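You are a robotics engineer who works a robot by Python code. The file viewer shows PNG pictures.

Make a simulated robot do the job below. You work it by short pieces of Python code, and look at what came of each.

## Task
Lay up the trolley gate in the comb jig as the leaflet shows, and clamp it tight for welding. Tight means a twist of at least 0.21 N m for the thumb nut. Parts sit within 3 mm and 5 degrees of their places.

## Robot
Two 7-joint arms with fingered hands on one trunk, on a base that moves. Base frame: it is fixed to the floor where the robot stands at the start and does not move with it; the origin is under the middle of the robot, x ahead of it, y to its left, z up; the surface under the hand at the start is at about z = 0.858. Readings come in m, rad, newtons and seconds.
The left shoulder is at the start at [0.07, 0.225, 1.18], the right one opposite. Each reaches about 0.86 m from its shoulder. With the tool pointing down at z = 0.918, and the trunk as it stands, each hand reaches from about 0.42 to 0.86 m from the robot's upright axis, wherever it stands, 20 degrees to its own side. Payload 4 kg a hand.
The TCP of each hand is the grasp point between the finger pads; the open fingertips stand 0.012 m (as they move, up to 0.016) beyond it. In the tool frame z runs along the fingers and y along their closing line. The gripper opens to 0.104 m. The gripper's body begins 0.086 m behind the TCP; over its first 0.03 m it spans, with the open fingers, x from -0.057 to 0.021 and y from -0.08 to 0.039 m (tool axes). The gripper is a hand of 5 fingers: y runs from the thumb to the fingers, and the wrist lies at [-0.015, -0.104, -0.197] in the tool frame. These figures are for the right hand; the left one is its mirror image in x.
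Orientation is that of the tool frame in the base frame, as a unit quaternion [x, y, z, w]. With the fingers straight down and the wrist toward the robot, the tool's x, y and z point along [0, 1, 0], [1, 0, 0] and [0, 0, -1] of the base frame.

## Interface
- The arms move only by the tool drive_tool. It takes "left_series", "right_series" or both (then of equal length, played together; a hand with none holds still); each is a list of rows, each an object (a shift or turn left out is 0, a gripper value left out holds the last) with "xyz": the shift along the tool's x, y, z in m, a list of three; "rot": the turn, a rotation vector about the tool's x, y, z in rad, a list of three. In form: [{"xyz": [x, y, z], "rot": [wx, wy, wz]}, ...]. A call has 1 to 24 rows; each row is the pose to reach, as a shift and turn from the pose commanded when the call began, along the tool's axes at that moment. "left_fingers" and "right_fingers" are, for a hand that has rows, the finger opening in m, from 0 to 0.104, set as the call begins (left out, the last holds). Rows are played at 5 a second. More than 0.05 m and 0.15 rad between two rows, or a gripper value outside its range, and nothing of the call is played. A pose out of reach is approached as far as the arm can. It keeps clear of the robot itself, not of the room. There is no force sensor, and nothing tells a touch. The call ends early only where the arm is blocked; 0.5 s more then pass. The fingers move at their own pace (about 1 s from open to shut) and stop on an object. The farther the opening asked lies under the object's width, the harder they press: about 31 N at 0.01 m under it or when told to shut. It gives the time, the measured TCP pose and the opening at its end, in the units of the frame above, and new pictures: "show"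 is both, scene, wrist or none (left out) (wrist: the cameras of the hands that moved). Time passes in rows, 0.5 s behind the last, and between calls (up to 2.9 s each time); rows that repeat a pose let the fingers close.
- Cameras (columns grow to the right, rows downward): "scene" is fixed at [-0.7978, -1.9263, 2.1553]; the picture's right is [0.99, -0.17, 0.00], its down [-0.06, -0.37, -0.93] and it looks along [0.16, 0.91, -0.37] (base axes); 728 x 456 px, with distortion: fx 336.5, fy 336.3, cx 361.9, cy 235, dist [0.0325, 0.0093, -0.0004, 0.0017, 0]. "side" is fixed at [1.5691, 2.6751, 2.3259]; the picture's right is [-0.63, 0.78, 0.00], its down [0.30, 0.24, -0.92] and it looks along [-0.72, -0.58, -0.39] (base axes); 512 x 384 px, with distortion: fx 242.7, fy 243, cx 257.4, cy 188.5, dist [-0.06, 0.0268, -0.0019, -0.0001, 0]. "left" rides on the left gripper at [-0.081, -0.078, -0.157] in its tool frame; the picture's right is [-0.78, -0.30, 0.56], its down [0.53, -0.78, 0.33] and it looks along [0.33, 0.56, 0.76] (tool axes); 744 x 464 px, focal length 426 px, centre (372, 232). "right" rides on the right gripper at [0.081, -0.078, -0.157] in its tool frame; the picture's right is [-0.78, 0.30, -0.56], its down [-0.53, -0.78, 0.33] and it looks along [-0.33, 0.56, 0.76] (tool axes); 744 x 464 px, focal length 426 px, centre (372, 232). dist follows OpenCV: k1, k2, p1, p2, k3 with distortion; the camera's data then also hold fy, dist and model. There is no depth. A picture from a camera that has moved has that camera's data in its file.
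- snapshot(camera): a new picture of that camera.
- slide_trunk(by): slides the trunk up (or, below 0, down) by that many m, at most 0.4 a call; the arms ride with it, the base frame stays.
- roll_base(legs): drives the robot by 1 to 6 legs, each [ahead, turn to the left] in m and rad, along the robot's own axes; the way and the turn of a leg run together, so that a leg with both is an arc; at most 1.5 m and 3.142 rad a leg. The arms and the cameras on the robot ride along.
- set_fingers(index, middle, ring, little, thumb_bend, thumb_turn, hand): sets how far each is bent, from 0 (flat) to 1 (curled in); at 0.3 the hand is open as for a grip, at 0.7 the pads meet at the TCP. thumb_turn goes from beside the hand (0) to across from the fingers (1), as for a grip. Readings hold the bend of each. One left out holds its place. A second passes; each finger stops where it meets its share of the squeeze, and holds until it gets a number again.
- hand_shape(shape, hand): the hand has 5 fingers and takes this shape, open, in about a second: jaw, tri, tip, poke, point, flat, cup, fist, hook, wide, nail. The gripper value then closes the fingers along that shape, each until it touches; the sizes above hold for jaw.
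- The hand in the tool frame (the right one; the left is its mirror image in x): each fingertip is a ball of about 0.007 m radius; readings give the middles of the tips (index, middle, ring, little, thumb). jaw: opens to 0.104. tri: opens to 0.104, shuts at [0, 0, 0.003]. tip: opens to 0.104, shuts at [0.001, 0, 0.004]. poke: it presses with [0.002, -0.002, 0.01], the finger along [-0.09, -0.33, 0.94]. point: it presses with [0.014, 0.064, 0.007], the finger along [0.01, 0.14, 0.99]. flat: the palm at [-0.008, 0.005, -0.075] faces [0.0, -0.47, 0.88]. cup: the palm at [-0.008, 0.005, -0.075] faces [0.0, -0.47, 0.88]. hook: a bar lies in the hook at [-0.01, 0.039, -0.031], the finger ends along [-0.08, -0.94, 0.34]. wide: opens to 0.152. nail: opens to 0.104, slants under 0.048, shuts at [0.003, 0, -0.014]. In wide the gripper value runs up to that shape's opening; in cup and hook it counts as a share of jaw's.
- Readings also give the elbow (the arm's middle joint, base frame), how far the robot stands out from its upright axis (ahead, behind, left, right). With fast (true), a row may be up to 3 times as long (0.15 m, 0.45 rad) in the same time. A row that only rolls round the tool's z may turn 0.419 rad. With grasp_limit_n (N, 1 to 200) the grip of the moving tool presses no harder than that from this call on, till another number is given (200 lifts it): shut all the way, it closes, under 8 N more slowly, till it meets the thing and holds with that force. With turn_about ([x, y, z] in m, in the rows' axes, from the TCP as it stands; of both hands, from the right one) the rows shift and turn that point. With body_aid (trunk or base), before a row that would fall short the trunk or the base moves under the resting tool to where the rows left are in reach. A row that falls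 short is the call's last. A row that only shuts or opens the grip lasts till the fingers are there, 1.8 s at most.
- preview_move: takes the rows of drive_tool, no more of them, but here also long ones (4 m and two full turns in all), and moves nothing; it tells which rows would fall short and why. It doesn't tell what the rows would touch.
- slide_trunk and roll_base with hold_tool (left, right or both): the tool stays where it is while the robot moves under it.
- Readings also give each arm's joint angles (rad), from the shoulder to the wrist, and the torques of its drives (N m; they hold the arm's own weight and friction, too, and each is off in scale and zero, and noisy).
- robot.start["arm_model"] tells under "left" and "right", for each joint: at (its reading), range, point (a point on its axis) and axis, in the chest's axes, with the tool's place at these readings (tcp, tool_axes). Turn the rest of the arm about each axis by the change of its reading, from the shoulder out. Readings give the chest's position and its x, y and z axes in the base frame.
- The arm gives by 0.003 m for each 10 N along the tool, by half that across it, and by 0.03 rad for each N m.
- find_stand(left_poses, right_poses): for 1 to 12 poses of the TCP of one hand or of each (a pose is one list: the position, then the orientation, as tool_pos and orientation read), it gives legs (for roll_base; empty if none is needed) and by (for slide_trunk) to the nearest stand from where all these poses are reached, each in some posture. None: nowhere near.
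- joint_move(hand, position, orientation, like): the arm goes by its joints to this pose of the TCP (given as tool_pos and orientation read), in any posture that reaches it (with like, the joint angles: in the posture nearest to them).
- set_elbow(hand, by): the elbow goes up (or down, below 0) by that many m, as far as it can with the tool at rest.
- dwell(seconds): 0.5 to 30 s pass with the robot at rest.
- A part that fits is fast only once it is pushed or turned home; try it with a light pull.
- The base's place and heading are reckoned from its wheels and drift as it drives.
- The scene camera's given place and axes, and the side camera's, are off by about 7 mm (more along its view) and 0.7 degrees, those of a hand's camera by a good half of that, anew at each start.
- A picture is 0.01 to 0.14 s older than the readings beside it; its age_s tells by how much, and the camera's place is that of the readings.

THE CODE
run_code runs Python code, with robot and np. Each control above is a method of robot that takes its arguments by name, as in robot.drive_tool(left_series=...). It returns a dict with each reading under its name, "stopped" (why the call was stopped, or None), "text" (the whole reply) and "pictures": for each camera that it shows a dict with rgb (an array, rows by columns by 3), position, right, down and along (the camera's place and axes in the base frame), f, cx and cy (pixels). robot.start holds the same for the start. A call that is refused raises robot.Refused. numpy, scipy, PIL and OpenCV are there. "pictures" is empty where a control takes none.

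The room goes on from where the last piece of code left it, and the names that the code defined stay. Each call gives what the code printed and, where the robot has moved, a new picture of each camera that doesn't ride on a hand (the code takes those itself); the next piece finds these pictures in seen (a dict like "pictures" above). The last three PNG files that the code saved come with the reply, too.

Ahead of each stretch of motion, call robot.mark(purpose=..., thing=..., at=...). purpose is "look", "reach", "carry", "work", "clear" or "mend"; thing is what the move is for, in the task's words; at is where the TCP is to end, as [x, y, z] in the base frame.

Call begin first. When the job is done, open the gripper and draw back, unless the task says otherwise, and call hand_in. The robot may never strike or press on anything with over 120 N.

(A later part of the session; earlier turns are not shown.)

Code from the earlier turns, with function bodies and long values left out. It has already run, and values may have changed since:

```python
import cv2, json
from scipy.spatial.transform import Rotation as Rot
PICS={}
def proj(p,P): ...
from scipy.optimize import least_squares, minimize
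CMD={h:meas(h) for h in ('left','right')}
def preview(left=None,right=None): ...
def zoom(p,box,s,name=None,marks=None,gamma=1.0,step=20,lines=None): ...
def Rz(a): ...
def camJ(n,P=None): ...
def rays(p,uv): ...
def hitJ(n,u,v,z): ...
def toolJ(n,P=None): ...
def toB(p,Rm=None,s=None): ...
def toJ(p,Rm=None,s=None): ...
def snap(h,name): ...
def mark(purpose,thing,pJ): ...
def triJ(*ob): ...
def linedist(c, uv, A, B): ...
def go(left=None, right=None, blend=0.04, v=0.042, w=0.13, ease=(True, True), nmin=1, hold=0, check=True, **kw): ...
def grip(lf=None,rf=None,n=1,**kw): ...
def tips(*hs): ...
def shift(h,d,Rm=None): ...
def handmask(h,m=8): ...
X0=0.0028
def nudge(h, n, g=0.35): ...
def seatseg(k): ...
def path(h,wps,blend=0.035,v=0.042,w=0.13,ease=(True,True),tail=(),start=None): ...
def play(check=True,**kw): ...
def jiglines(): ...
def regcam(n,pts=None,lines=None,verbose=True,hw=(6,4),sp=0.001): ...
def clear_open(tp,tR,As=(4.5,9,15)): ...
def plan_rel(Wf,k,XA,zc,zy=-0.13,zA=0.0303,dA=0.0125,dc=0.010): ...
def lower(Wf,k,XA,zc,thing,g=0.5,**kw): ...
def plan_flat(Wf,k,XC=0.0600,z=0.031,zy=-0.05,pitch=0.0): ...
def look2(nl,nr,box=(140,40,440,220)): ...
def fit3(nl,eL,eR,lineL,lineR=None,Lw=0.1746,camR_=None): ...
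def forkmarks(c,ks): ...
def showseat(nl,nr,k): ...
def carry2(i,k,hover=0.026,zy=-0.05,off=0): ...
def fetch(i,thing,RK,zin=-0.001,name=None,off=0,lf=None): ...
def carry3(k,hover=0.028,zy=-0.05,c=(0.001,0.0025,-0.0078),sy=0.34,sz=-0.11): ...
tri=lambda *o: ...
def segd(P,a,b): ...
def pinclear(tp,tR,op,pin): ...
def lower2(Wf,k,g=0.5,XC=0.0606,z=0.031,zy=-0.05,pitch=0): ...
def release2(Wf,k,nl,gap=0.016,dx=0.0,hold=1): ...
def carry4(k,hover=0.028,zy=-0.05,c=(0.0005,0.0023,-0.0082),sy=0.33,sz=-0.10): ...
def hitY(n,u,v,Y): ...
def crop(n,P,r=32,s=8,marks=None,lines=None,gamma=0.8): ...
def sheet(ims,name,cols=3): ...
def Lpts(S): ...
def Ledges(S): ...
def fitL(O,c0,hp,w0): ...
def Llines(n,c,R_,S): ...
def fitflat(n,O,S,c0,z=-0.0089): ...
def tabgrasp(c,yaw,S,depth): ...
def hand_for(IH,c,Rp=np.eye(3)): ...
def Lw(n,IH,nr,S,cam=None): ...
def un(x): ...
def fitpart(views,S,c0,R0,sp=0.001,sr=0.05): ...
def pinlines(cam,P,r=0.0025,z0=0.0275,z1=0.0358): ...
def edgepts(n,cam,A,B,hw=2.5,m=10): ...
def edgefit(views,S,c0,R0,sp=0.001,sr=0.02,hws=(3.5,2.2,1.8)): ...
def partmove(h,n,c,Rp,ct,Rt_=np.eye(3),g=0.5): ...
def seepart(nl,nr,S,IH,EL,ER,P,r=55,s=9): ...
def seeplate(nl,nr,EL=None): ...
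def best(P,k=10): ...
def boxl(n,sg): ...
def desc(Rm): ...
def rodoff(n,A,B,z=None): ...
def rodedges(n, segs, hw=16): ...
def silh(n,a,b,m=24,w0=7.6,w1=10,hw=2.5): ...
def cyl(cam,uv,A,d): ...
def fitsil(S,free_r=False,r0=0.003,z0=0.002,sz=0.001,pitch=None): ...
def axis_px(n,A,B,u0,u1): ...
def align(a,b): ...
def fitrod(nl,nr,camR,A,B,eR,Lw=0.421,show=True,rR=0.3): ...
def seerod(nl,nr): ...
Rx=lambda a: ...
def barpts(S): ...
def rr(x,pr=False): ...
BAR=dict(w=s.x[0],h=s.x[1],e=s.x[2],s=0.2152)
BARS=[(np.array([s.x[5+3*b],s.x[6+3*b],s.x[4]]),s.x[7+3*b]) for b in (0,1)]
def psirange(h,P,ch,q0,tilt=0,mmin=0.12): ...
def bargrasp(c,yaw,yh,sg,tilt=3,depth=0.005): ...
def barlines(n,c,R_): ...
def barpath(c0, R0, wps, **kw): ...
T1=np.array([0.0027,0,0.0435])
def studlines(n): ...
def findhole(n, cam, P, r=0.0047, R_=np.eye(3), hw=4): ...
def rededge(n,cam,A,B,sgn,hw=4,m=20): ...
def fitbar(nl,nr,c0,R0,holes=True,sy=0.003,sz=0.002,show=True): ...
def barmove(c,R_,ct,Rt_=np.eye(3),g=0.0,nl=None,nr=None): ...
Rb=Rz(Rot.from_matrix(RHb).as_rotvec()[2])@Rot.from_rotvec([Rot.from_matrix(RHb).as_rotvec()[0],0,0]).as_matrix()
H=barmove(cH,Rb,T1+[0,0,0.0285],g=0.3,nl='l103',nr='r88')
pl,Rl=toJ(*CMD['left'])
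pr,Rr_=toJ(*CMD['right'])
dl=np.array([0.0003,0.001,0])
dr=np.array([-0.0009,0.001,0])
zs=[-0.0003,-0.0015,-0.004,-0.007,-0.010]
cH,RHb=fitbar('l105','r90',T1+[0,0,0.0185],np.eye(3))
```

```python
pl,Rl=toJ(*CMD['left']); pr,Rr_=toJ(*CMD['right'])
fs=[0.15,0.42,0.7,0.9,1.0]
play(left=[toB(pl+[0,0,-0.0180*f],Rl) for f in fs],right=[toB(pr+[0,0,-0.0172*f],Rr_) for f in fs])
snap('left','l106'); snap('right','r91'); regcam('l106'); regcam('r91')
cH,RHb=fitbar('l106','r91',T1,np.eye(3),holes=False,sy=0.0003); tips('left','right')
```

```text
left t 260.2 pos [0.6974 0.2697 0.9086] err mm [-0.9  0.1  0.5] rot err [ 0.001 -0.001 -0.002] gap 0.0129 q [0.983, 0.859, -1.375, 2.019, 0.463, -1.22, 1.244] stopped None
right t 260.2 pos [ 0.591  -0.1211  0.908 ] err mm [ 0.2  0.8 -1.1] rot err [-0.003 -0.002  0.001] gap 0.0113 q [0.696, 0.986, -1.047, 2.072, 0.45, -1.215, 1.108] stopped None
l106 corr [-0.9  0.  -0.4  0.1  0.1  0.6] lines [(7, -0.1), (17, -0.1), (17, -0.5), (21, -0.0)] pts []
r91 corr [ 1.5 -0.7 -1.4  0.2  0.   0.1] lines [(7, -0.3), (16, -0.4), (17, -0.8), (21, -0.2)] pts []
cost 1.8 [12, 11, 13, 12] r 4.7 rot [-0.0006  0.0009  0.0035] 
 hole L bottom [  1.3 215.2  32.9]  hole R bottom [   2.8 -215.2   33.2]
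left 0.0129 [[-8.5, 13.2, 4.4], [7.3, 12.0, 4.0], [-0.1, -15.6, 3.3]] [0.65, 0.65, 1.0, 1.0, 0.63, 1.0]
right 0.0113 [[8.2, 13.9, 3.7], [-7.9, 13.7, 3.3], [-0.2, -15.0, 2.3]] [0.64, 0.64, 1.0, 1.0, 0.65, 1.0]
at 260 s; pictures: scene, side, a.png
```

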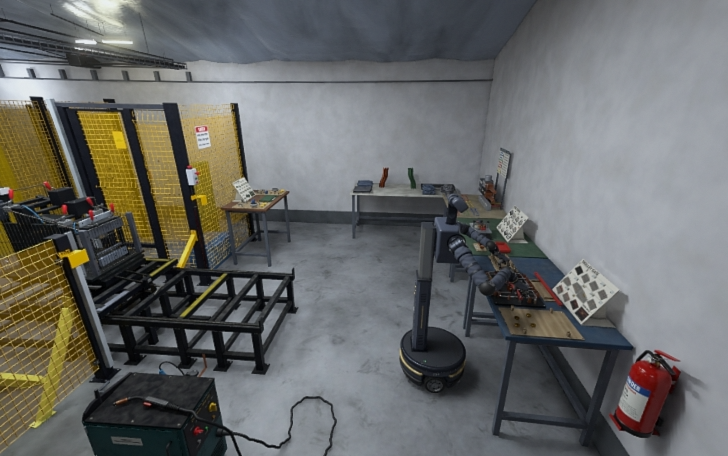

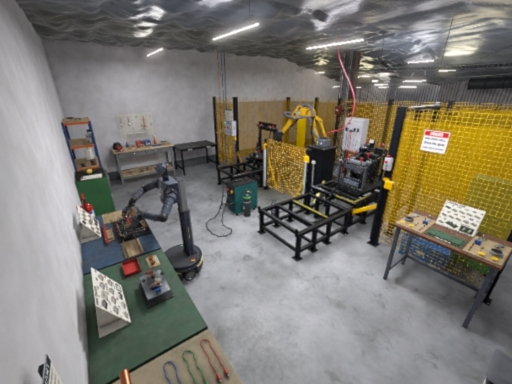

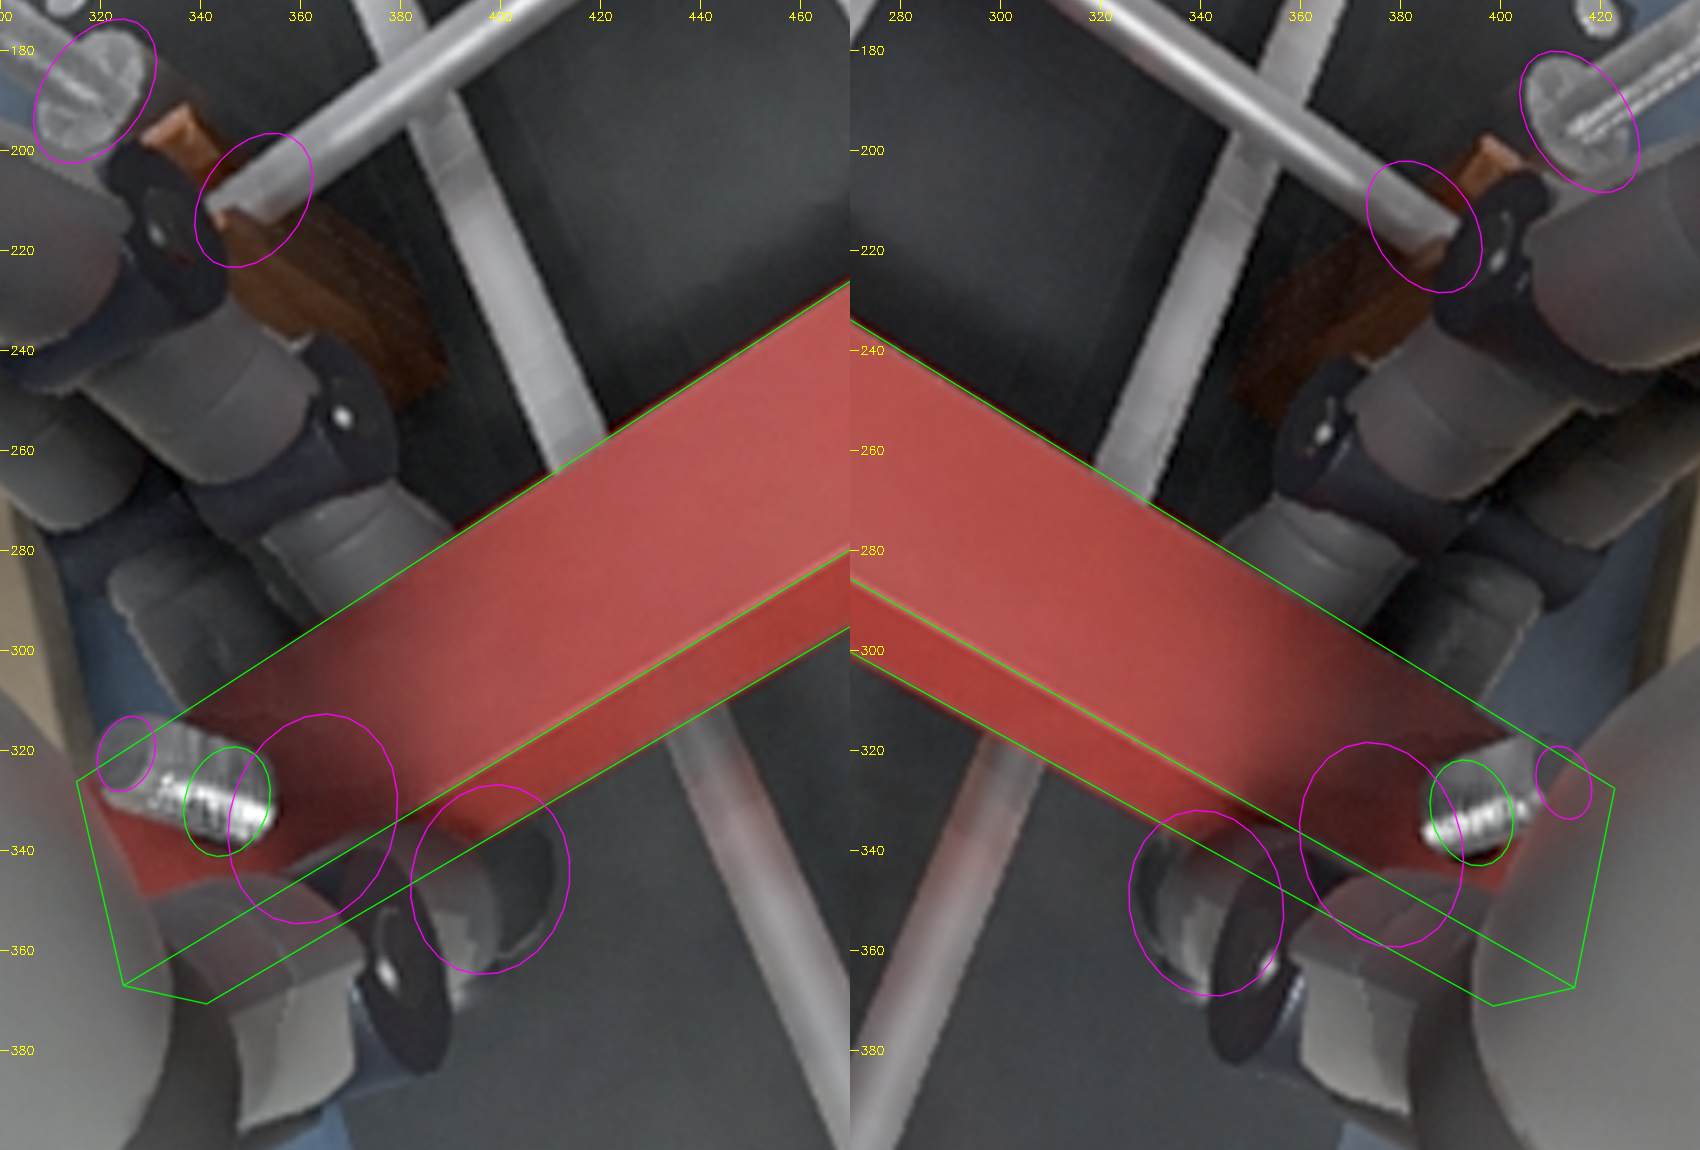

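```python
print('8 label',triJ(('r78',(639,143.5)),('r80',(530.5,27)),('r85',(673,87))))
print('nut icon',triJ(('r78',(524.5,144.5)),('r80',(365.5,14)),('r85',(439.5,84))))
cB,yB=BARS[1]
# far bar check from the newest pictures
sheet([zoom(PICS[n],b,6,None,lines=barlines(n,cB,Rz(yB)),step=20,gamma=0.8) for n,b in (('l103',(290,30,410,130)),('r88',(330,40,450,140)))],'a.png',2)
gL,RL=bargrasp(cB,yB,0.186,1,tilt=4); gR,RR=bargrasp(cB,yB,0.186,-1,tilt=4); print(gL,gR)
pl,Rl=toJ(*CMD['left']); pr,Rr_=toJ(*CMD['right'])
Lp=path('left',[(pl+[0,0,0.062],Rl),(np.array([0.225,0.19,0.10]),RL),(gL+[0,0,0.022],RL)],blend=0.035)
Rp=path('right',[(pr+[0,0,0.062],Rr_),(np.array([0.225,-0.19,0.10]),RR),(gR+[0,0,0.022],RR)],blend=0.035)
print(len(Lp),len(Rp),preview(left=Lp+[toB(gL,RL)],right=Rp+[toB(gR,RR)])); print([toJ(*x)[0].round(3).tolist() for x in Rp])
```

```text
8 label [ 389.9 -301.2  138.6    0.9]
nut icon [ 345.4 -183.1   62.4    0.7]
[0.2575 0.1861 0.014 ] [ 0.2568 -0.1859  0.014 ]
10 10 every row is in reach
left fingertips at the last pose, as now bent (base frame): [[0.948, 0.176, 0.877], [0.952, 0.192, 0.877], [0.936, 0.214, 0.945], [0.937, 0.226, 0.95], [0.922, 0.192, 0.876]]
right fingertips at the last pose, as now bent (base frame): [[0.857, -0.168, 0.876], [0.853, -0.183, 0.876], [0.827, -0.193, 0.944], [0.823, -0.205, 0.95], [0.827, -0.168, 0.875]]
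[[0.002, -0.202, 0.064], [0.014, -0.201, 0.099], [0.051, -0.199, 0.104], [0.09, -0.197, 0.103], [0.128, -0.195, 0.102], [0.167, -0.193, 0.101], [0.205, -0.191, 0.099], [0.236, -0.189, 0.077], [0.25, -0.187, 0.05], [0.257, -0.186, 0.036]]
at 260 s; pictures: scene, side, a.png
```

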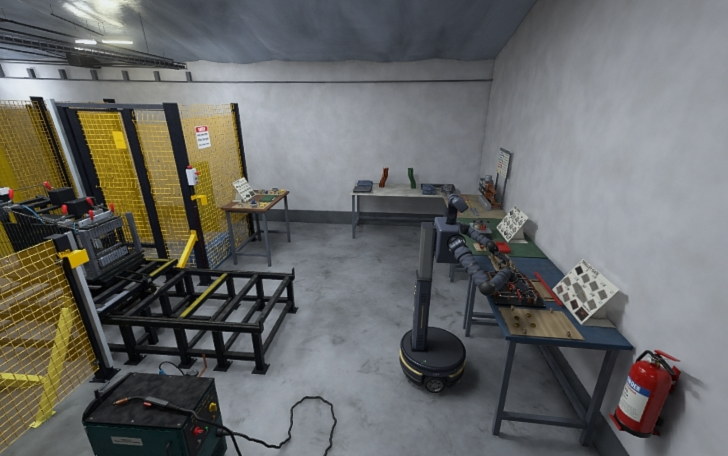

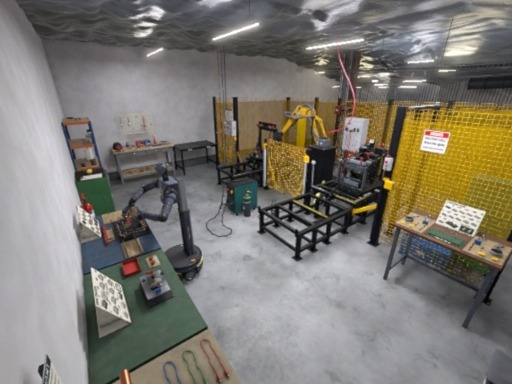

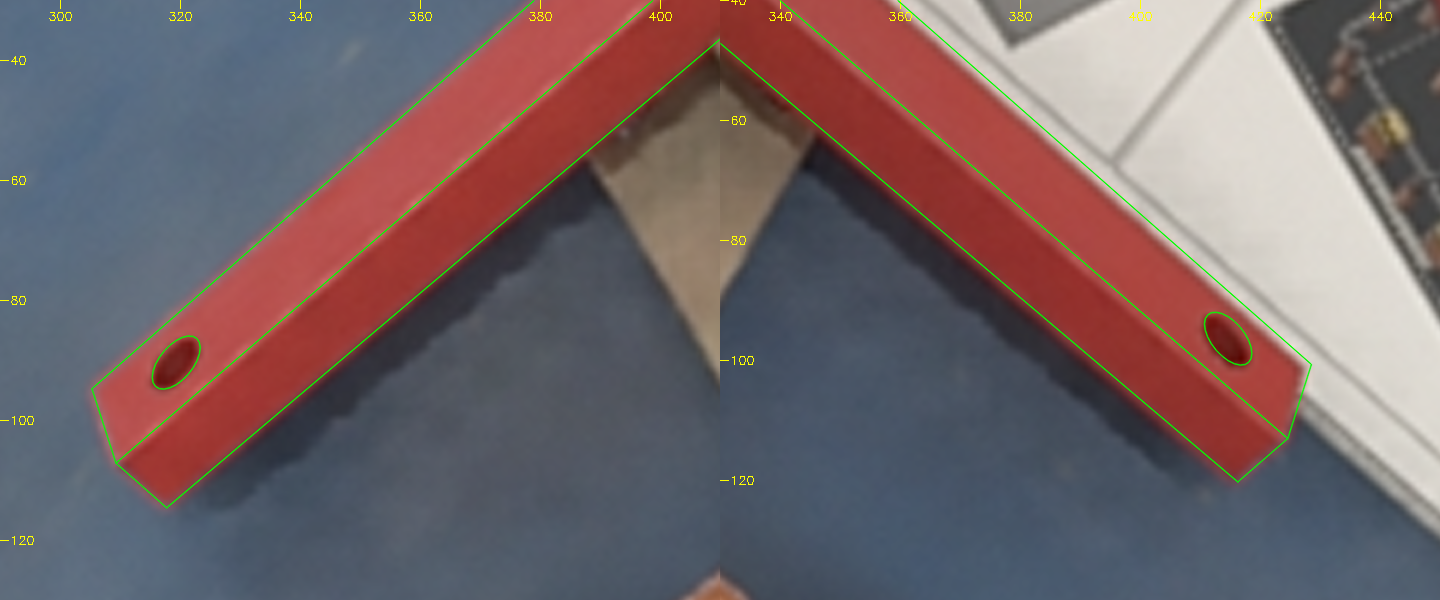

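```python
mark('clear','clamp bar',pr+[0,0,0.03])
zs=(0.0,0.001,0.008,0.028)
play(left=[toB(pl+[0,0,z],Rl) for z in zs],right=[toB(pr+[0,0,z],Rr_) for z in zs],lf=0.031,rf=0.031)
snap('left','l107'); snap('right','r92')
mark('reach','clamp bar',gR)
go(left=[(pl+[0,0,0.062],Rl),(np.array([0.225,0.19,0.10]),RL),(gL+[0,0,0.022],RL)],right=[(pr+[0,0,0.062],Rr_),(np.array([0.225,-0.19,0.10]),RR),(gR+[0,0,0.022],RR)],blend=0.03)
snap('left','l108'); snap('right','r93'); regcam('l107'); regcam('r92')
sheet([zoom(PICS[n],b,4,None,lines=barlines(n,T1,np.eye(3))+studlines(n),step=20,gamma=0.8) for n,b in (('l107',(300,230,500,400)),('r92',(250,230,450,400)))]+[zoom(PICS[n],b,4,None,lines=barlines(n,cB,Rz(yB)),step=20,gamma=0.8) for n,b in (('l108',(300,230,500,400)),('r93',(250,230,450,400)))],'b.png',2)
cB2,RB2=fitbar('l108','r93',cB,Rz(yB),show=False)
print(toolJ('l108')[0],toolJ('r93')[0])
```

```text
left t 262.5 pos [0.696  0.2722 0.9349] err mm [-2.3  2.6 -1.2] rot err [ 0.001 -0.001 -0.003] gap 0.0295 q [1.047, 0.881, -1.37, 2.066, 0.531, -1.264, 1.232] stopped None
right t 262.5 pos [ 0.5895 -0.1208  0.9355] err mm [-1.3  1.1 -1.6] rot err [-0.002  0.004 -0.002] gap 0.0316 q [0.74, 1.0, -1.018, 2.117, 0.511, -1.276, 1.091] stopped None
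left t 264.9 pos [0.9365 0.1872 0.8982] err mm [-1.   0.3 -4.3] rot err [-0.001 -0.    -0.005] gap 0.0295 q [1.216, 0.227, -1.316, 0.702, 0.827, -0.785, 0.611] stopped None
right t 264.9 pos [ 0.8416 -0.1712  0.9005] err mm [ 0.8  1.2 -2. ] rot err [ 0.001  0.001 -0.004] gap 0.0315 q [1.093, 0.379, -1.033, 0.843, 0.684, -0.871, 0.522] stopped None
l107 corr [-0.8 -0.3  0.6 -0.5  0.  -0.5] lines [(9, -0.0), (16, -0.2), (17, -0.3), (10, -0.7), (22, 0.3)] pts []
r92 corr [ 2.  -0.3 -1.1  0.3 -0.2  0.2] lines [(10, -0.3), (16, -0.5), (18, -0.8), (23, -0.2), (13, 0.1)] pts []
cost 7.6 [14, 5, 14, 5, 24, 24] r 4.65 rot [-0.0027 -0.0075 -0.001 ] 
 hole L bottom [258.3 215.8   2.2]  hole R bottom [ 257.8 -214.6    3.4]
[0.2566 0.186  0.0317] [ 0.258  -0.1853  0.0339]
at 265 s; pictures: scene, side, b.png
```

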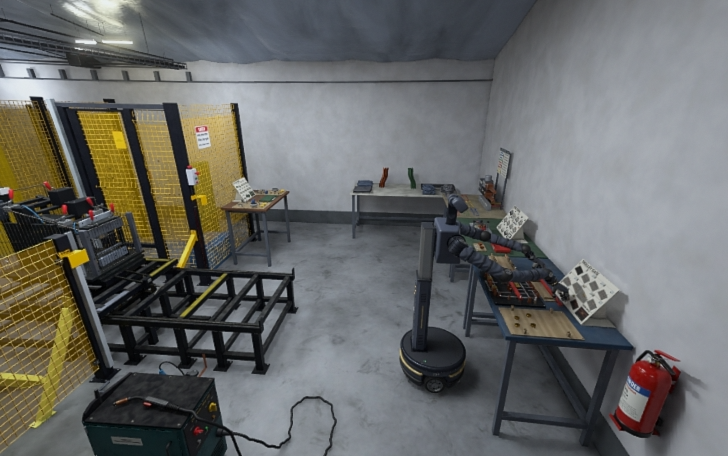

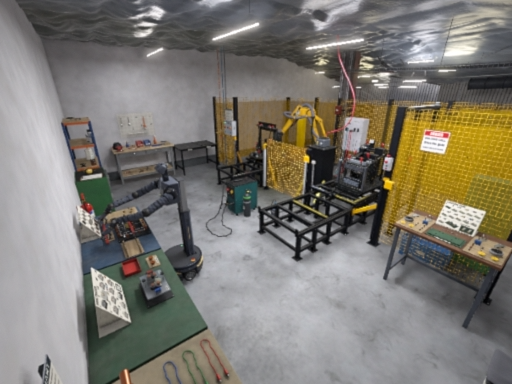

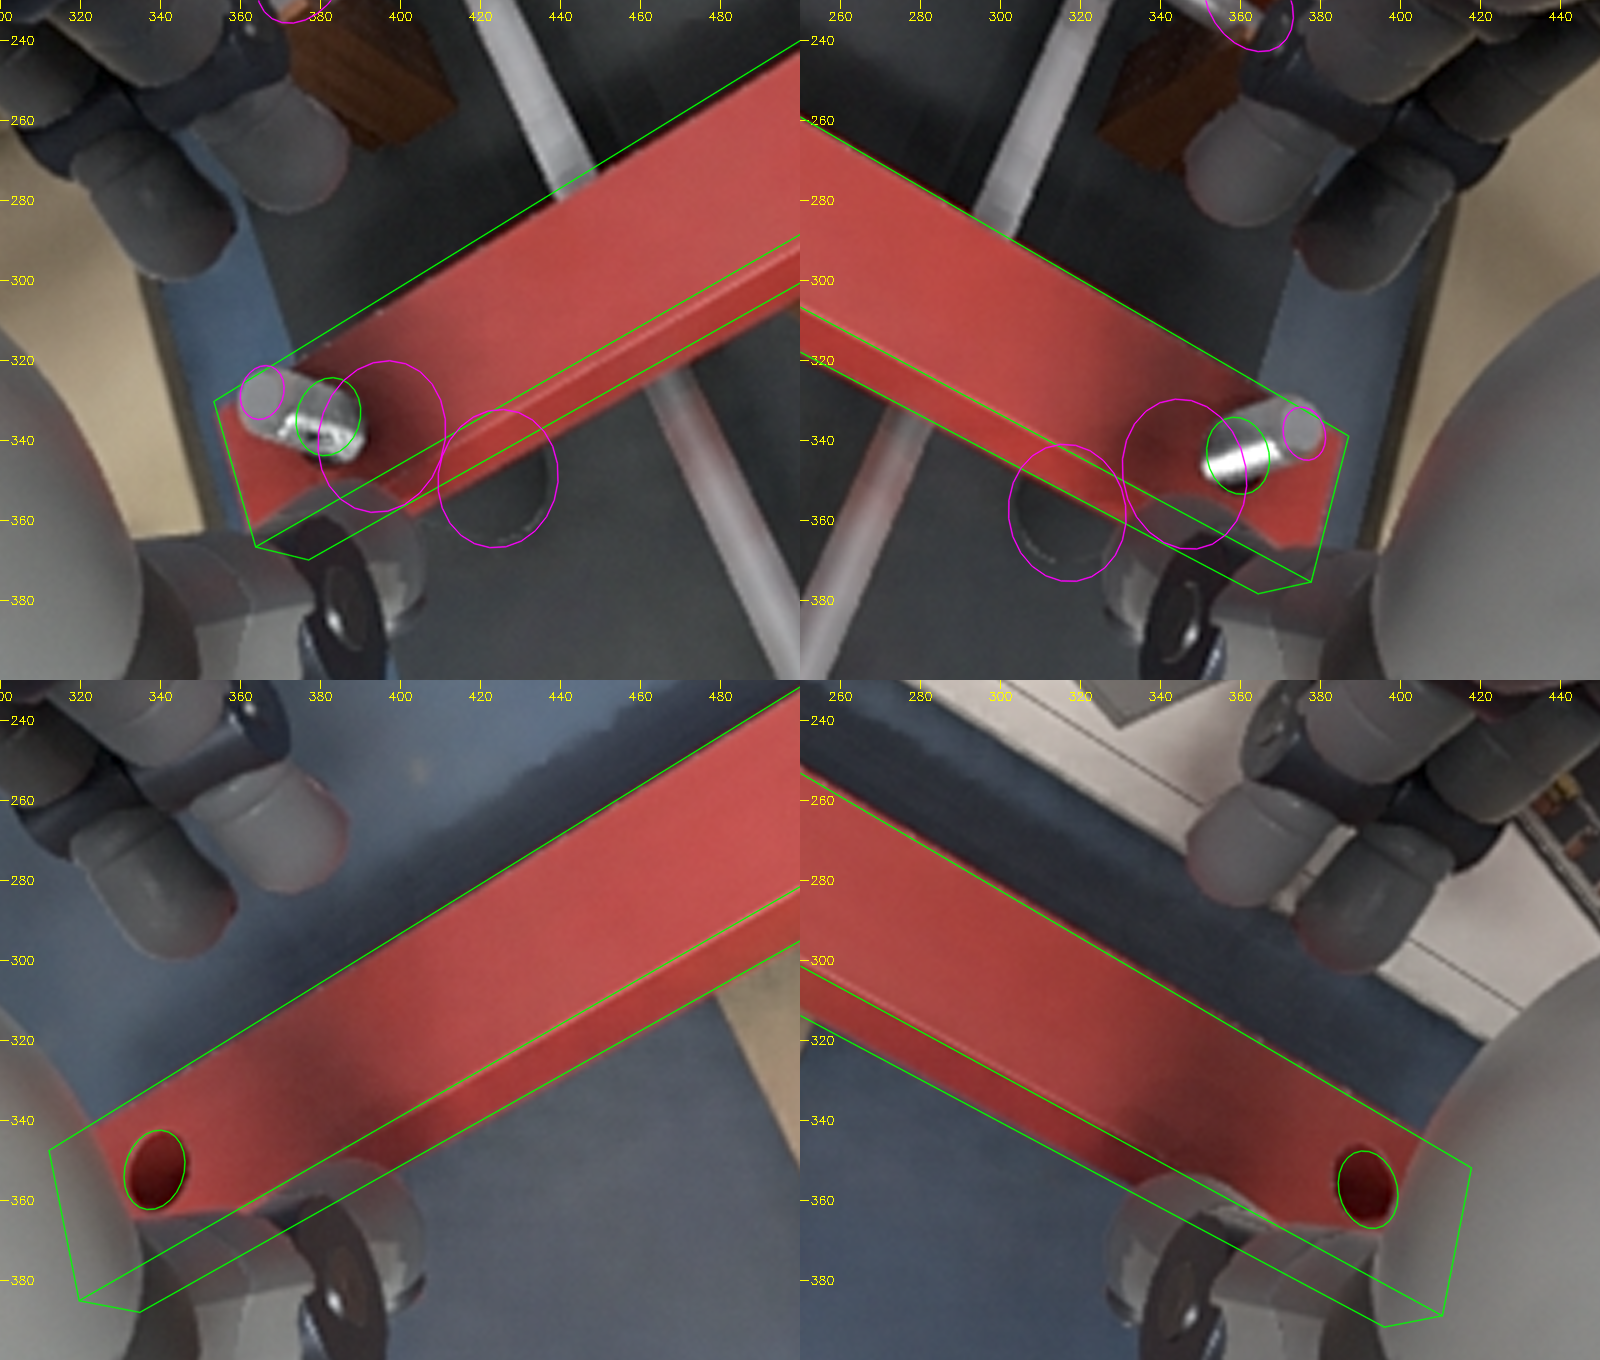

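```python
nudge('left','l108',0.65); nudge('right','r93',0.7)
go(left=[(gL,RL)],right=[(gR,RR)],v=0.009,nmin=3)
snap('left','l109'); snap('right','r94'); print(toolJ('l109')[0],toolJ('r94')[0])
grip(lf=0.0,rf=0.0,grasp_limit_n=20)
snap('left','l110'); snap('right','r95'); print(toolJ('l110')[0],toolJ('r95')[0]); tips('left','right')
sheet([zoom(PICS[n],b,4,None,lines=barlines(n,cB2,RB2),step=20,gamma=0.8) for n,b in (('l109',(300,230,500,400)),('r94',(250,230,450,400)),('l110',(300,230,500,400)),('r95',(250,230,450,400)))],'a.png',2)
sheet([zoom(PICS[n],b,3,None,step=20,gamma=0.8) for n,b in (('l108',(400,200,660,420)),('r93',(80,200,340,420)),('l110',(400,200,660,420)),('r95',(80,200,340,420)))],'b.png',2)
```

```text
left t 266.1 pos [0.9376 0.186  0.882 ] err mm [ 0.1 -0.9  1.5] rot err [0.001 0.001 0.005] gap 0.0295 q [1.196, 0.195, -1.314, 0.637, 0.82, -0.745, 0.602] stopped None
right t 266.1 pos [ 0.8421 -0.1721  0.8816] err mm [1.3 0.3 1.1] rot err [ 0.001  0.001 -0.004] gap 0.0315 q [1.073, 0.361, -1.033, 0.801, 0.675, -0.827, 0.515] stopped None
[0.2577 0.1853 0.0145] [ 0.2574 -0.1861  0.0154]
left t 267.6 pos [0.9376 0.1861 0.8819] err mm [ 0.1 -0.8  1.4] rot err [0.001 0.001 0.005] gap 0.0134 q [1.196, 0.195, -1.314, 0.639, 0.82, -0.745, 0.602] stopped None
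right t 267.6 pos [ 0.842  -0.172   0.8813] err mm [1.2 0.4 0.8] rot err [ 0.001  0.001 -0.003] gap 0.0116 q [1.072, 0.361, -1.033, 0.801, 0.675, -0.827, 0.517] stopped None
[0.2577 0.1853 0.0145] [ 0.2573 -0.186   0.0152]
left 0.0134 [[-8.7, 12.5, 5.0], [9.0, 12.6, 3.3], [-0.3, -16.2, 3.1]] [0.65, 0.66, 0.98, 0.99, 0.63, 1.0]
right 0.0116 [[8.7, 12.1, 4.0], [-8.5, 12.5, 3.8], [0.0, -16.1, 3.1]] [0.65, 0.66, 0.98, 0.99, 0.64, 1.0]
at 268 s; pictures: scene, side, a.png, b.png
```

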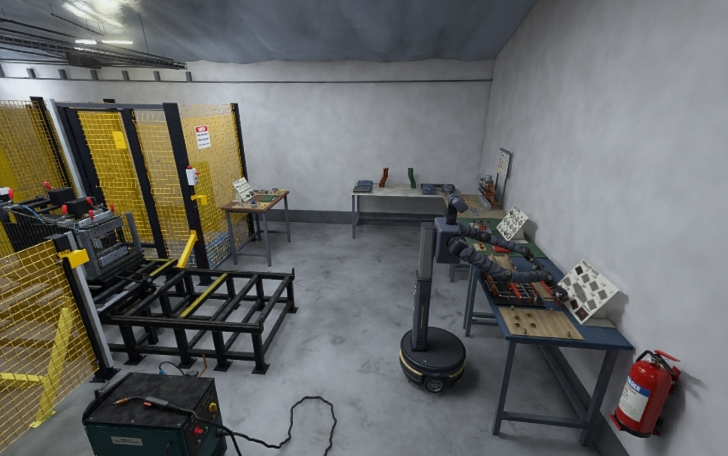

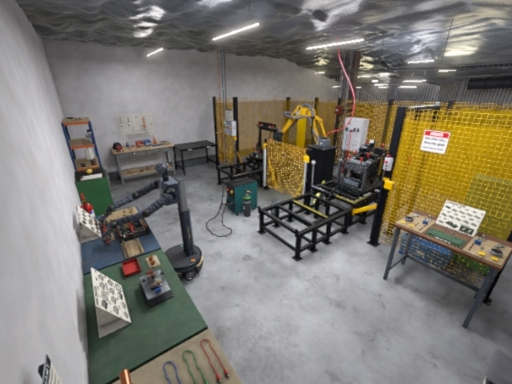

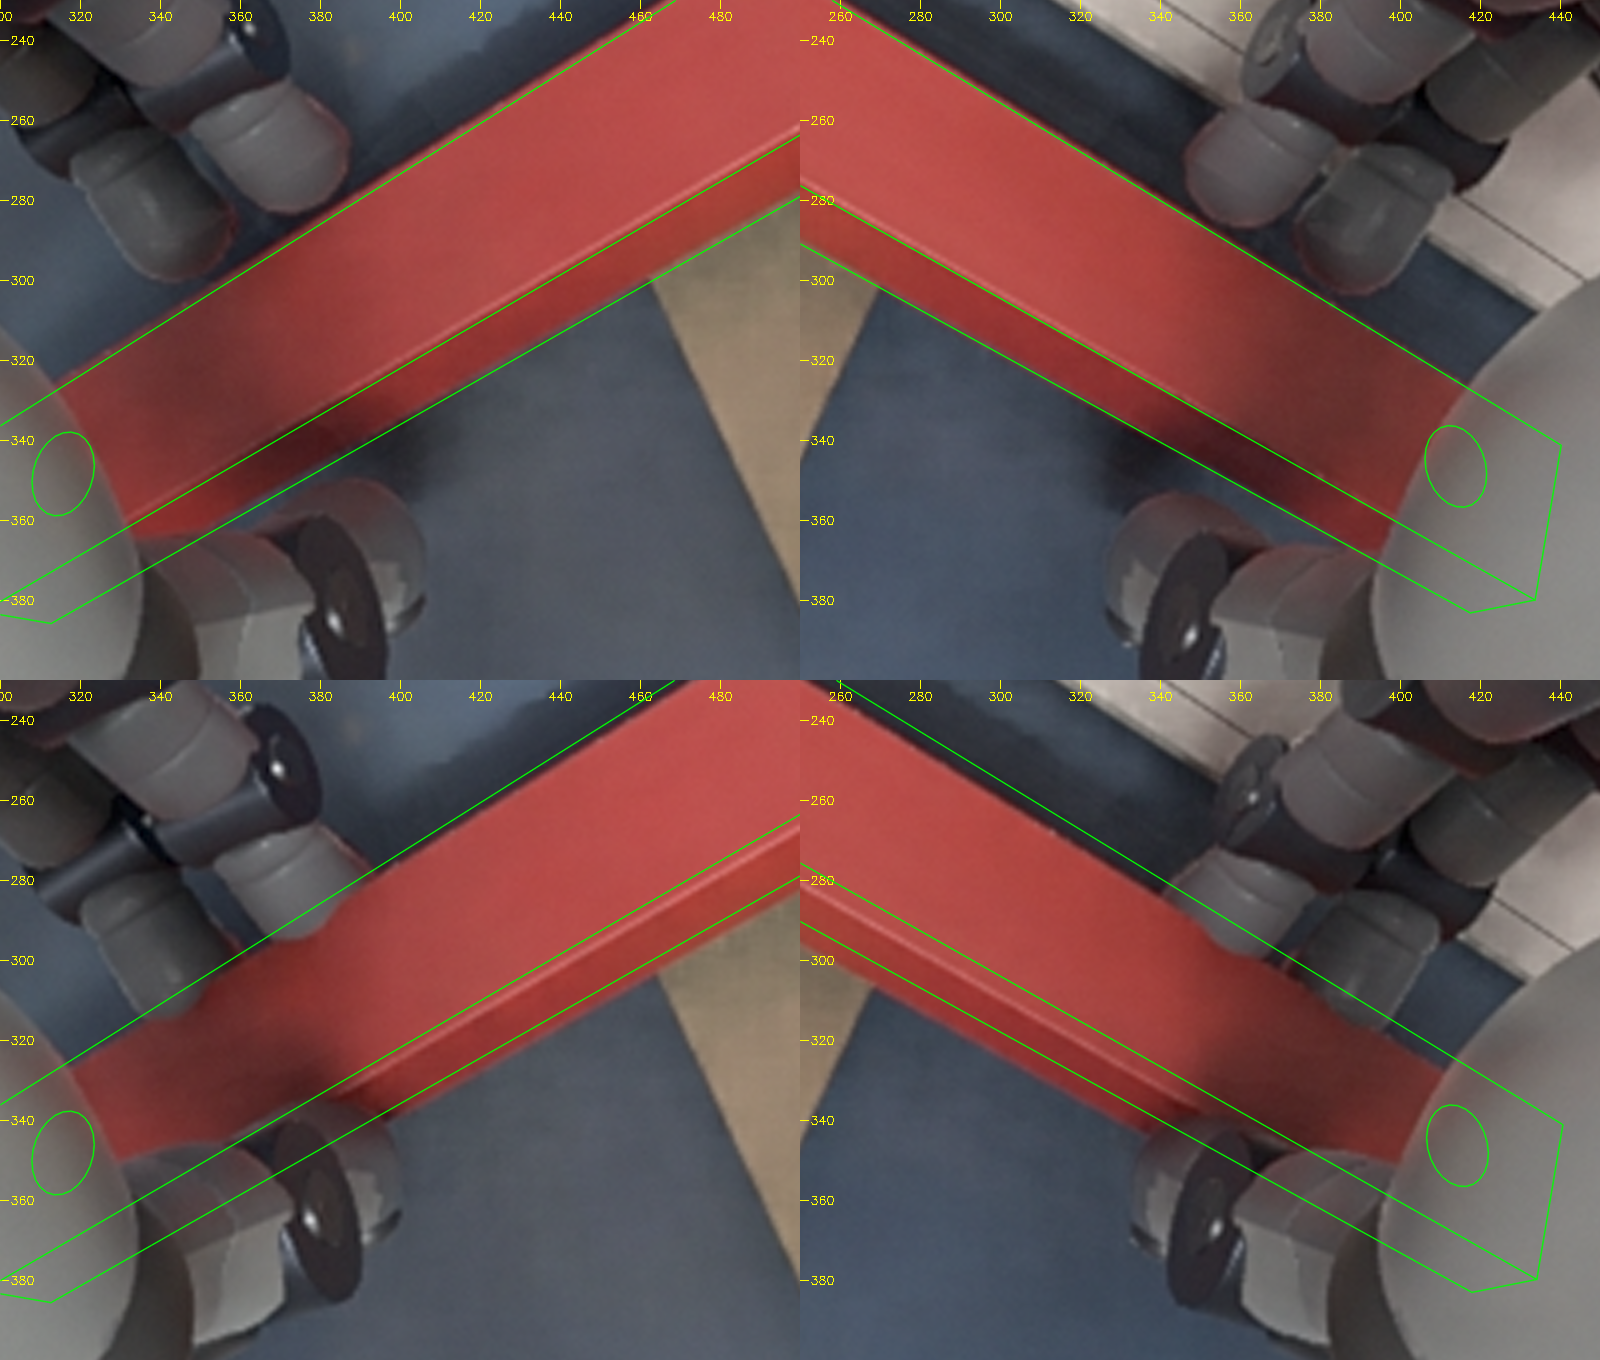

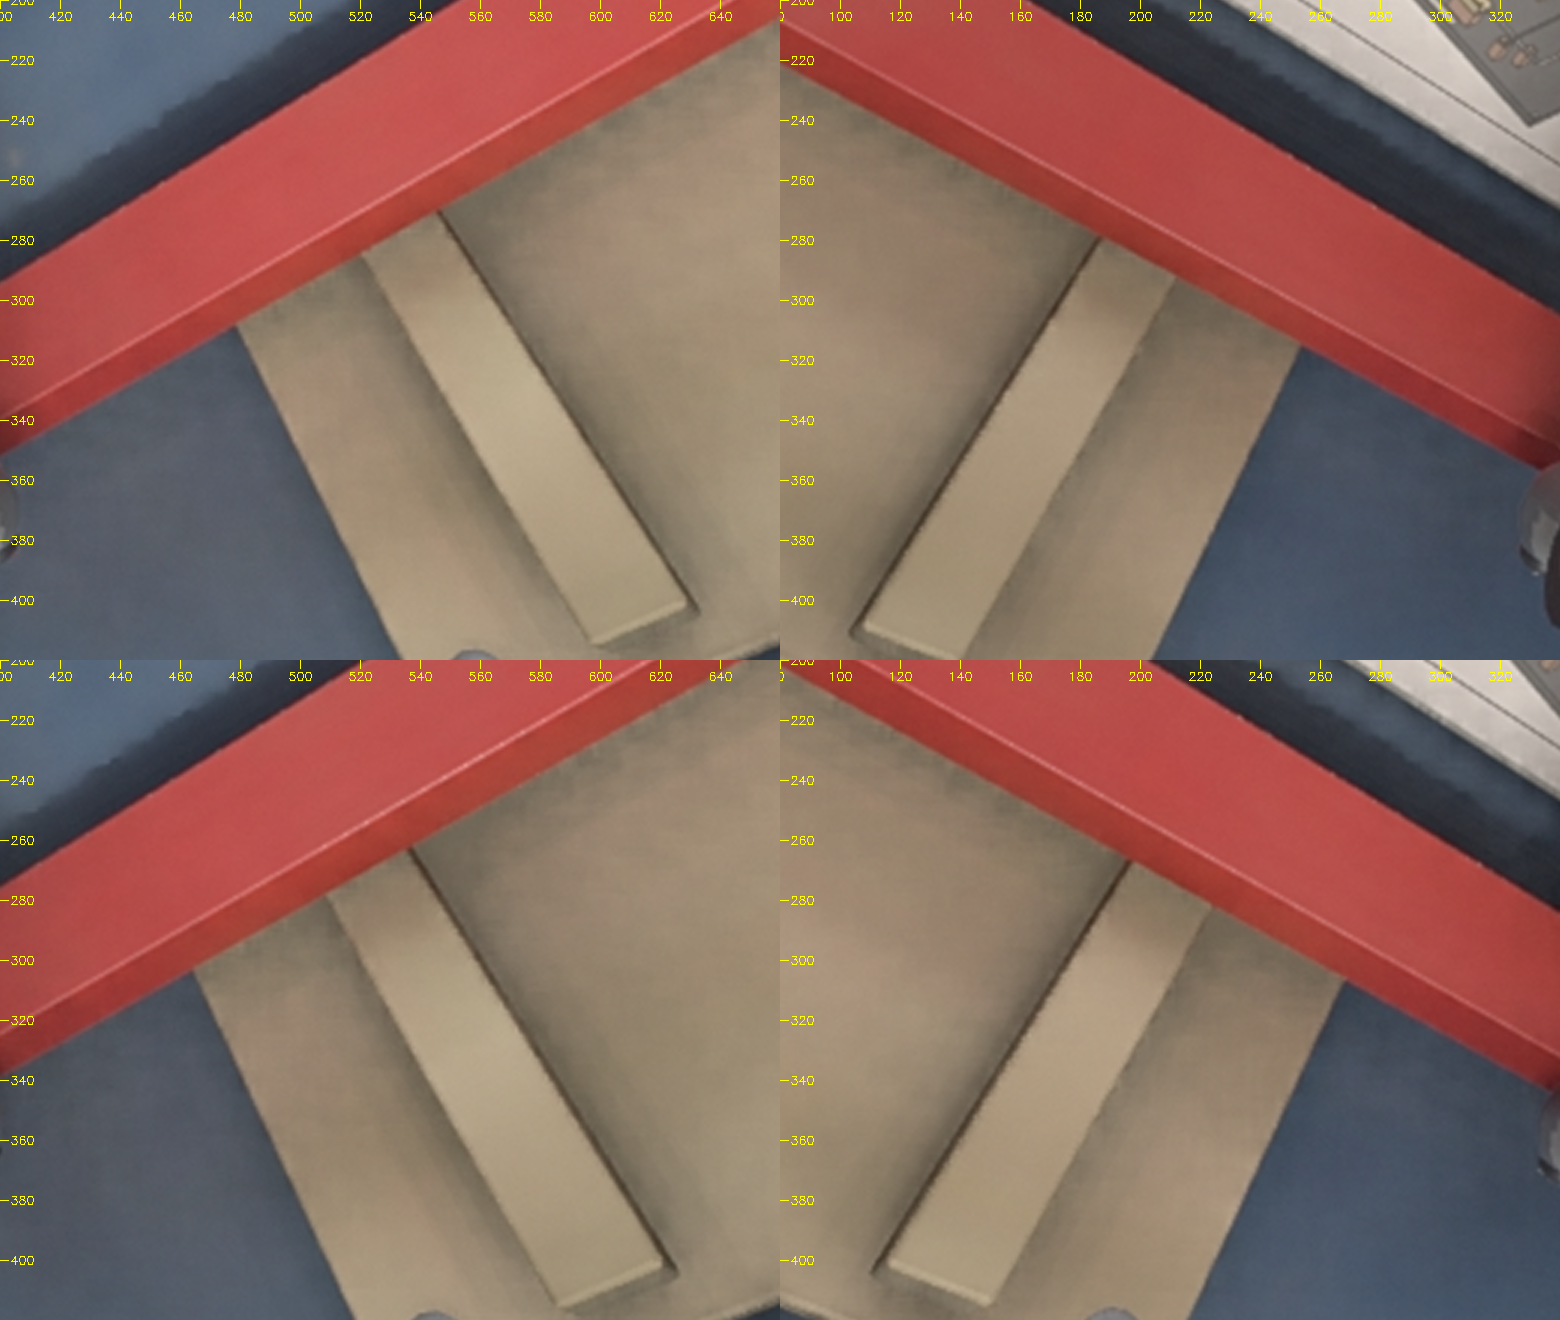

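```python
for n,pts in (('l108',((597,414),(629,401))),('l110',((585.5,415),(620,402))),('r93',((108,408.5),)),('r95',((116.5,402.5),))):
    print(n,[(hitJ(n,*p,0.003)*1000).round(1).tolist() for p in pts])
cG,RG_=fitbar('l110','r95',cB2+[-0.002,0,0],RB2,holes=False,sy=0.0001,sz=0.0003,show=False)
T2=np.array([0.0987,0,0.0435])
mark('carry','clamp bar',T2+[0,-0.186,0])
go(left=[shift('left',[0,0,0.014])],right=[shift('right',[0,0,0.014])],v=0.006,nmin=3)
snap('left','l111'); snap('right','r96'); tips('left','right')
sheet([zoom(PICS[n],b,4,None,step=20,gamma=0.8) for n,b in (('l110',(300,230,500,400)),('r95',(250,230,450,400)),('l111',(300,230,500,400)),('r96',(250,230,450,400)))],'a.png',2)
```

```text
l108 [[193.2, 125.9, 3.0], [193.0, 114.7, 3.0]]
l110 [[193.5, 126.0, 3.0], [193.1, 115.0, 3.0]]
r93 [[193.6, -113.7, 3.0]]
r95 [[193.1, -114.5, 3.0]]
cost 2.2 [13, 4, 13, 4] r 4.7 rot [-0.0032 -0.0035 -0.0041] 
 hole L bottom [257.2 215.8   2.3]  hole R bottom [ 255.4 -214.6    3.7]
left t 268.9 pos [0.937  0.1872 0.8957] err mm [-0.5  0.3  1.2] rot err [0.001 0.001 0.005] gap 0.013 q [1.21, 0.222, -1.309, 0.696, 0.813, -0.784, 0.62] stopped None
right t 268.9 pos [ 0.8408 -0.1725  0.8949] err mm [-0.  -0.1  0.4] rot err [ 0.001  0.001 -0.003] gap 0.0111 q [1.093, 0.382, -1.058, 0.841, 0.693, -0.853, 0.538] stopped None
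left 0.013 [[-8.1, 12.7, 3.2], [8.3, 12.8, 3.9], [-0.3, -16.2, 3.1]] [0.66, 0.65, 1.0, 1.0, 0.63, 1.0]
right 0.0111 [[8.7, 12.1, 4.0], [-9.6, 13.4, 3.5], [-0.3, -17.1, 2.7]] [0.65, 0.66, 1.0, 1.0, 0.64, 1.0]
at 269 s; pictures: scene, side, a.png
```

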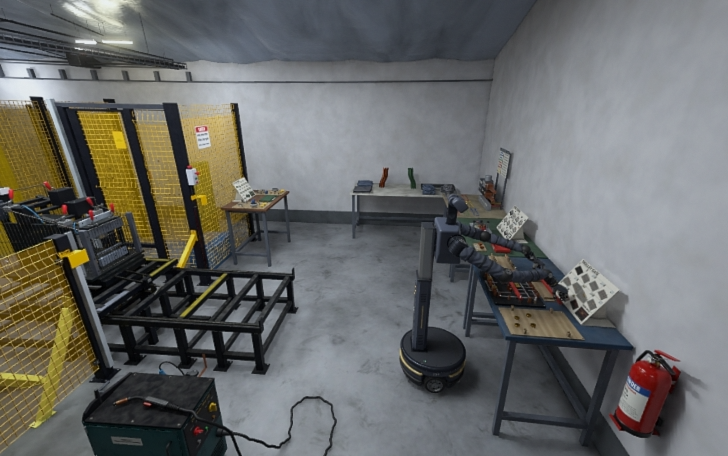

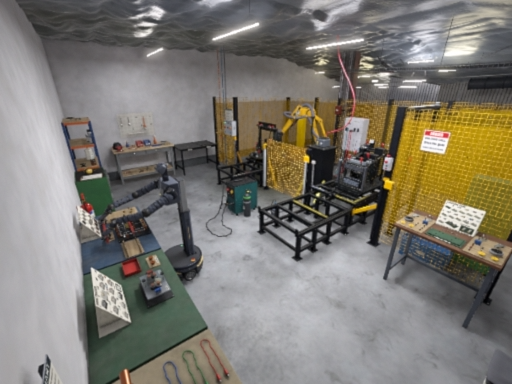

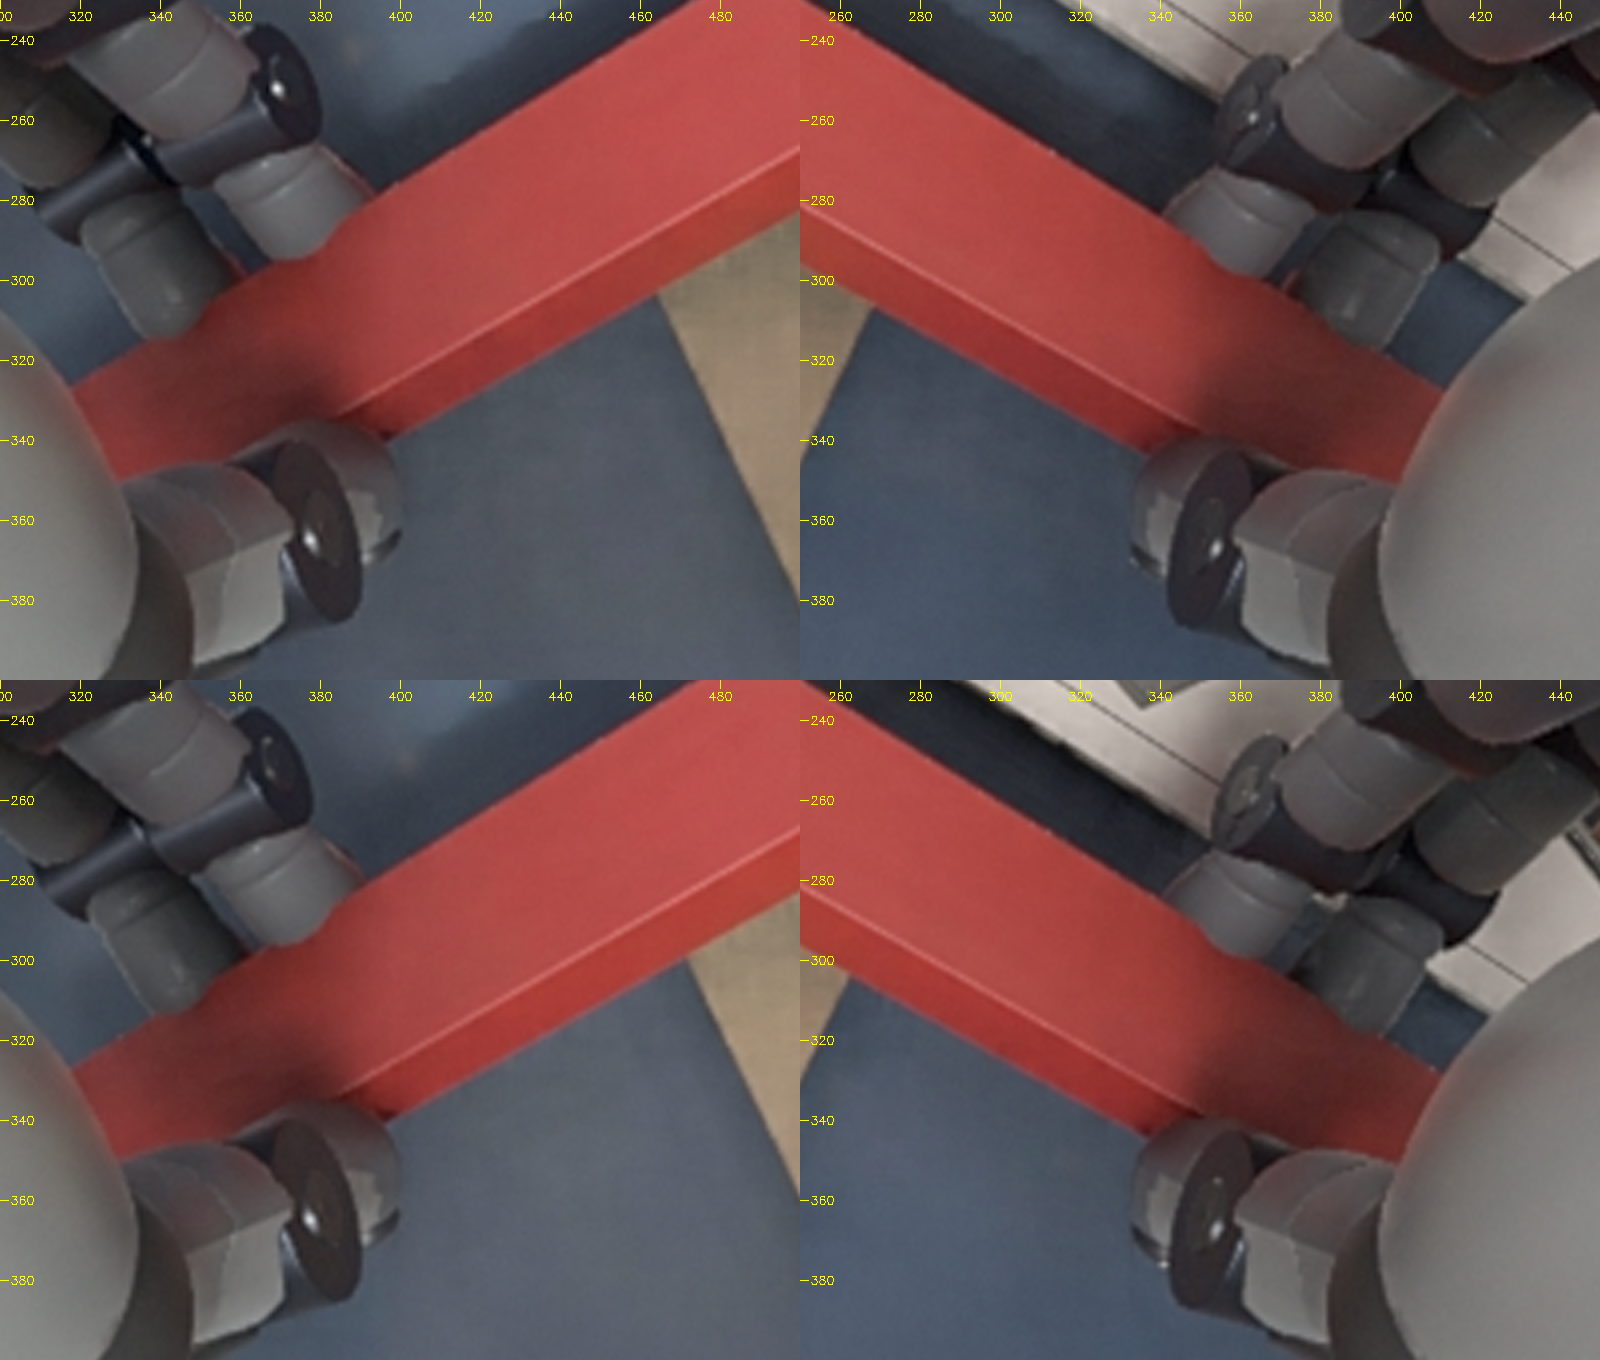

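```python
c0=cG+[0,0,0.014]+[-0.0006,0.0003,-0.0008]; R0=Rz(-0.004)@Rot.from_rotvec([-0.002,0,0]).as_matrix()
H=barpath(c0,R0,[(np.array([0.245,0.0,0.094]),np.eye(3)),(np.array([0.102,0,0.096]),np.eye(3)),(T2+[0,0,0.034],np.eye(3))])
go(**H,blend=0.03,v=0.032)
def seebar2(nl,nr,cz):
    snap('left',nl); snap('right',nr)
    L=[l for l in jiglines()]+[(np.array([0.0668,-0.17,0.0345]),np.array([0.0668,0.17,0.0345]),1.0)]
    L=[l for l in L if not(abs(l[0][0]-X0)<1e-4 and abs(l[1][0]-X0)<1e-4)]
    regcam(nl,lines=L); regcam(nr,lines=L)
    tl,tr=toolJ(nl)[0],toolJ(nr)[0]; print('hands',tl*1000,tr*1000)
    c=np.array([0.0987,(tl[1]+tr[1])/2+0.00065,(tl[2]+tr[2])/2-0.0003])
    c,R_=fitbar(nl,nr,c,Rot.from_rotvec([(tl[2]-tr[2])/0.372,0,0]).as_matrix(),holes=False,sy=0.0001,sz=0.0005,show=False)
    sheet([zoom(PICS[n],b,4,None,lines=barlines(n,c,R_)+studlines(n),step=20,gamma=0.7) for n,b in ((nl,(290,230,510,464)),(nr,(230,230,450,464)))],'a.png',2)
    return c,R_
cH,RHb=seebar2('l112','r97',0)
sheet([zoom(PICS[n],(0,0,744,464),1.2,None,step=0) for n in ('l112','r97')],'b.png',2)
```

```text
left t 270.9 pos [0.7875 0.2264 0.9464] err mm [ 2.6 -0.3  1.8] rot err [-0.002 -0.001  0.001] gap 0.013 q [1.148, 0.672, -1.353, 1.7, 0.616, -1.18, 1.098] stopped None
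right t 270.9 pos [ 0.6894 -0.1327  0.9435] err mm [-0.3  0.2 -0.3] rot err [-0.     0.     0.001] gap 0.011 q [0.899, 0.801, -1.033, 1.77, 0.579, -1.208, 0.923] stopped None
l112 corr [-0.5 -0.2  0.4  0.   0.1 -0.4] lines [(7, -0.1), (8, -0.7), (5, -0.1), (19, 0.3), (8, -0.0)] pts []
r97 corr [ 1.5 -0.5 -1.6 -0.  -0.1  0.2] lines [(7, -0.1), (8, -0.6), (17, -0.3), (8, -0.0)] pts []
hands [102.0539 184.9115  80.3904] [ 101.8399 -187.3942   75.7865]
cost 2.3 [10, 11, 10, 12] r 4.7 rot [ 0.0151  0.002  -0.0036] 
 hole L bottom [101.1 214.8  70. ]  hole R bottom [  99.6 -215.6   63.5]
at 271 s; pictures: scene, side, a.png, b.png
```

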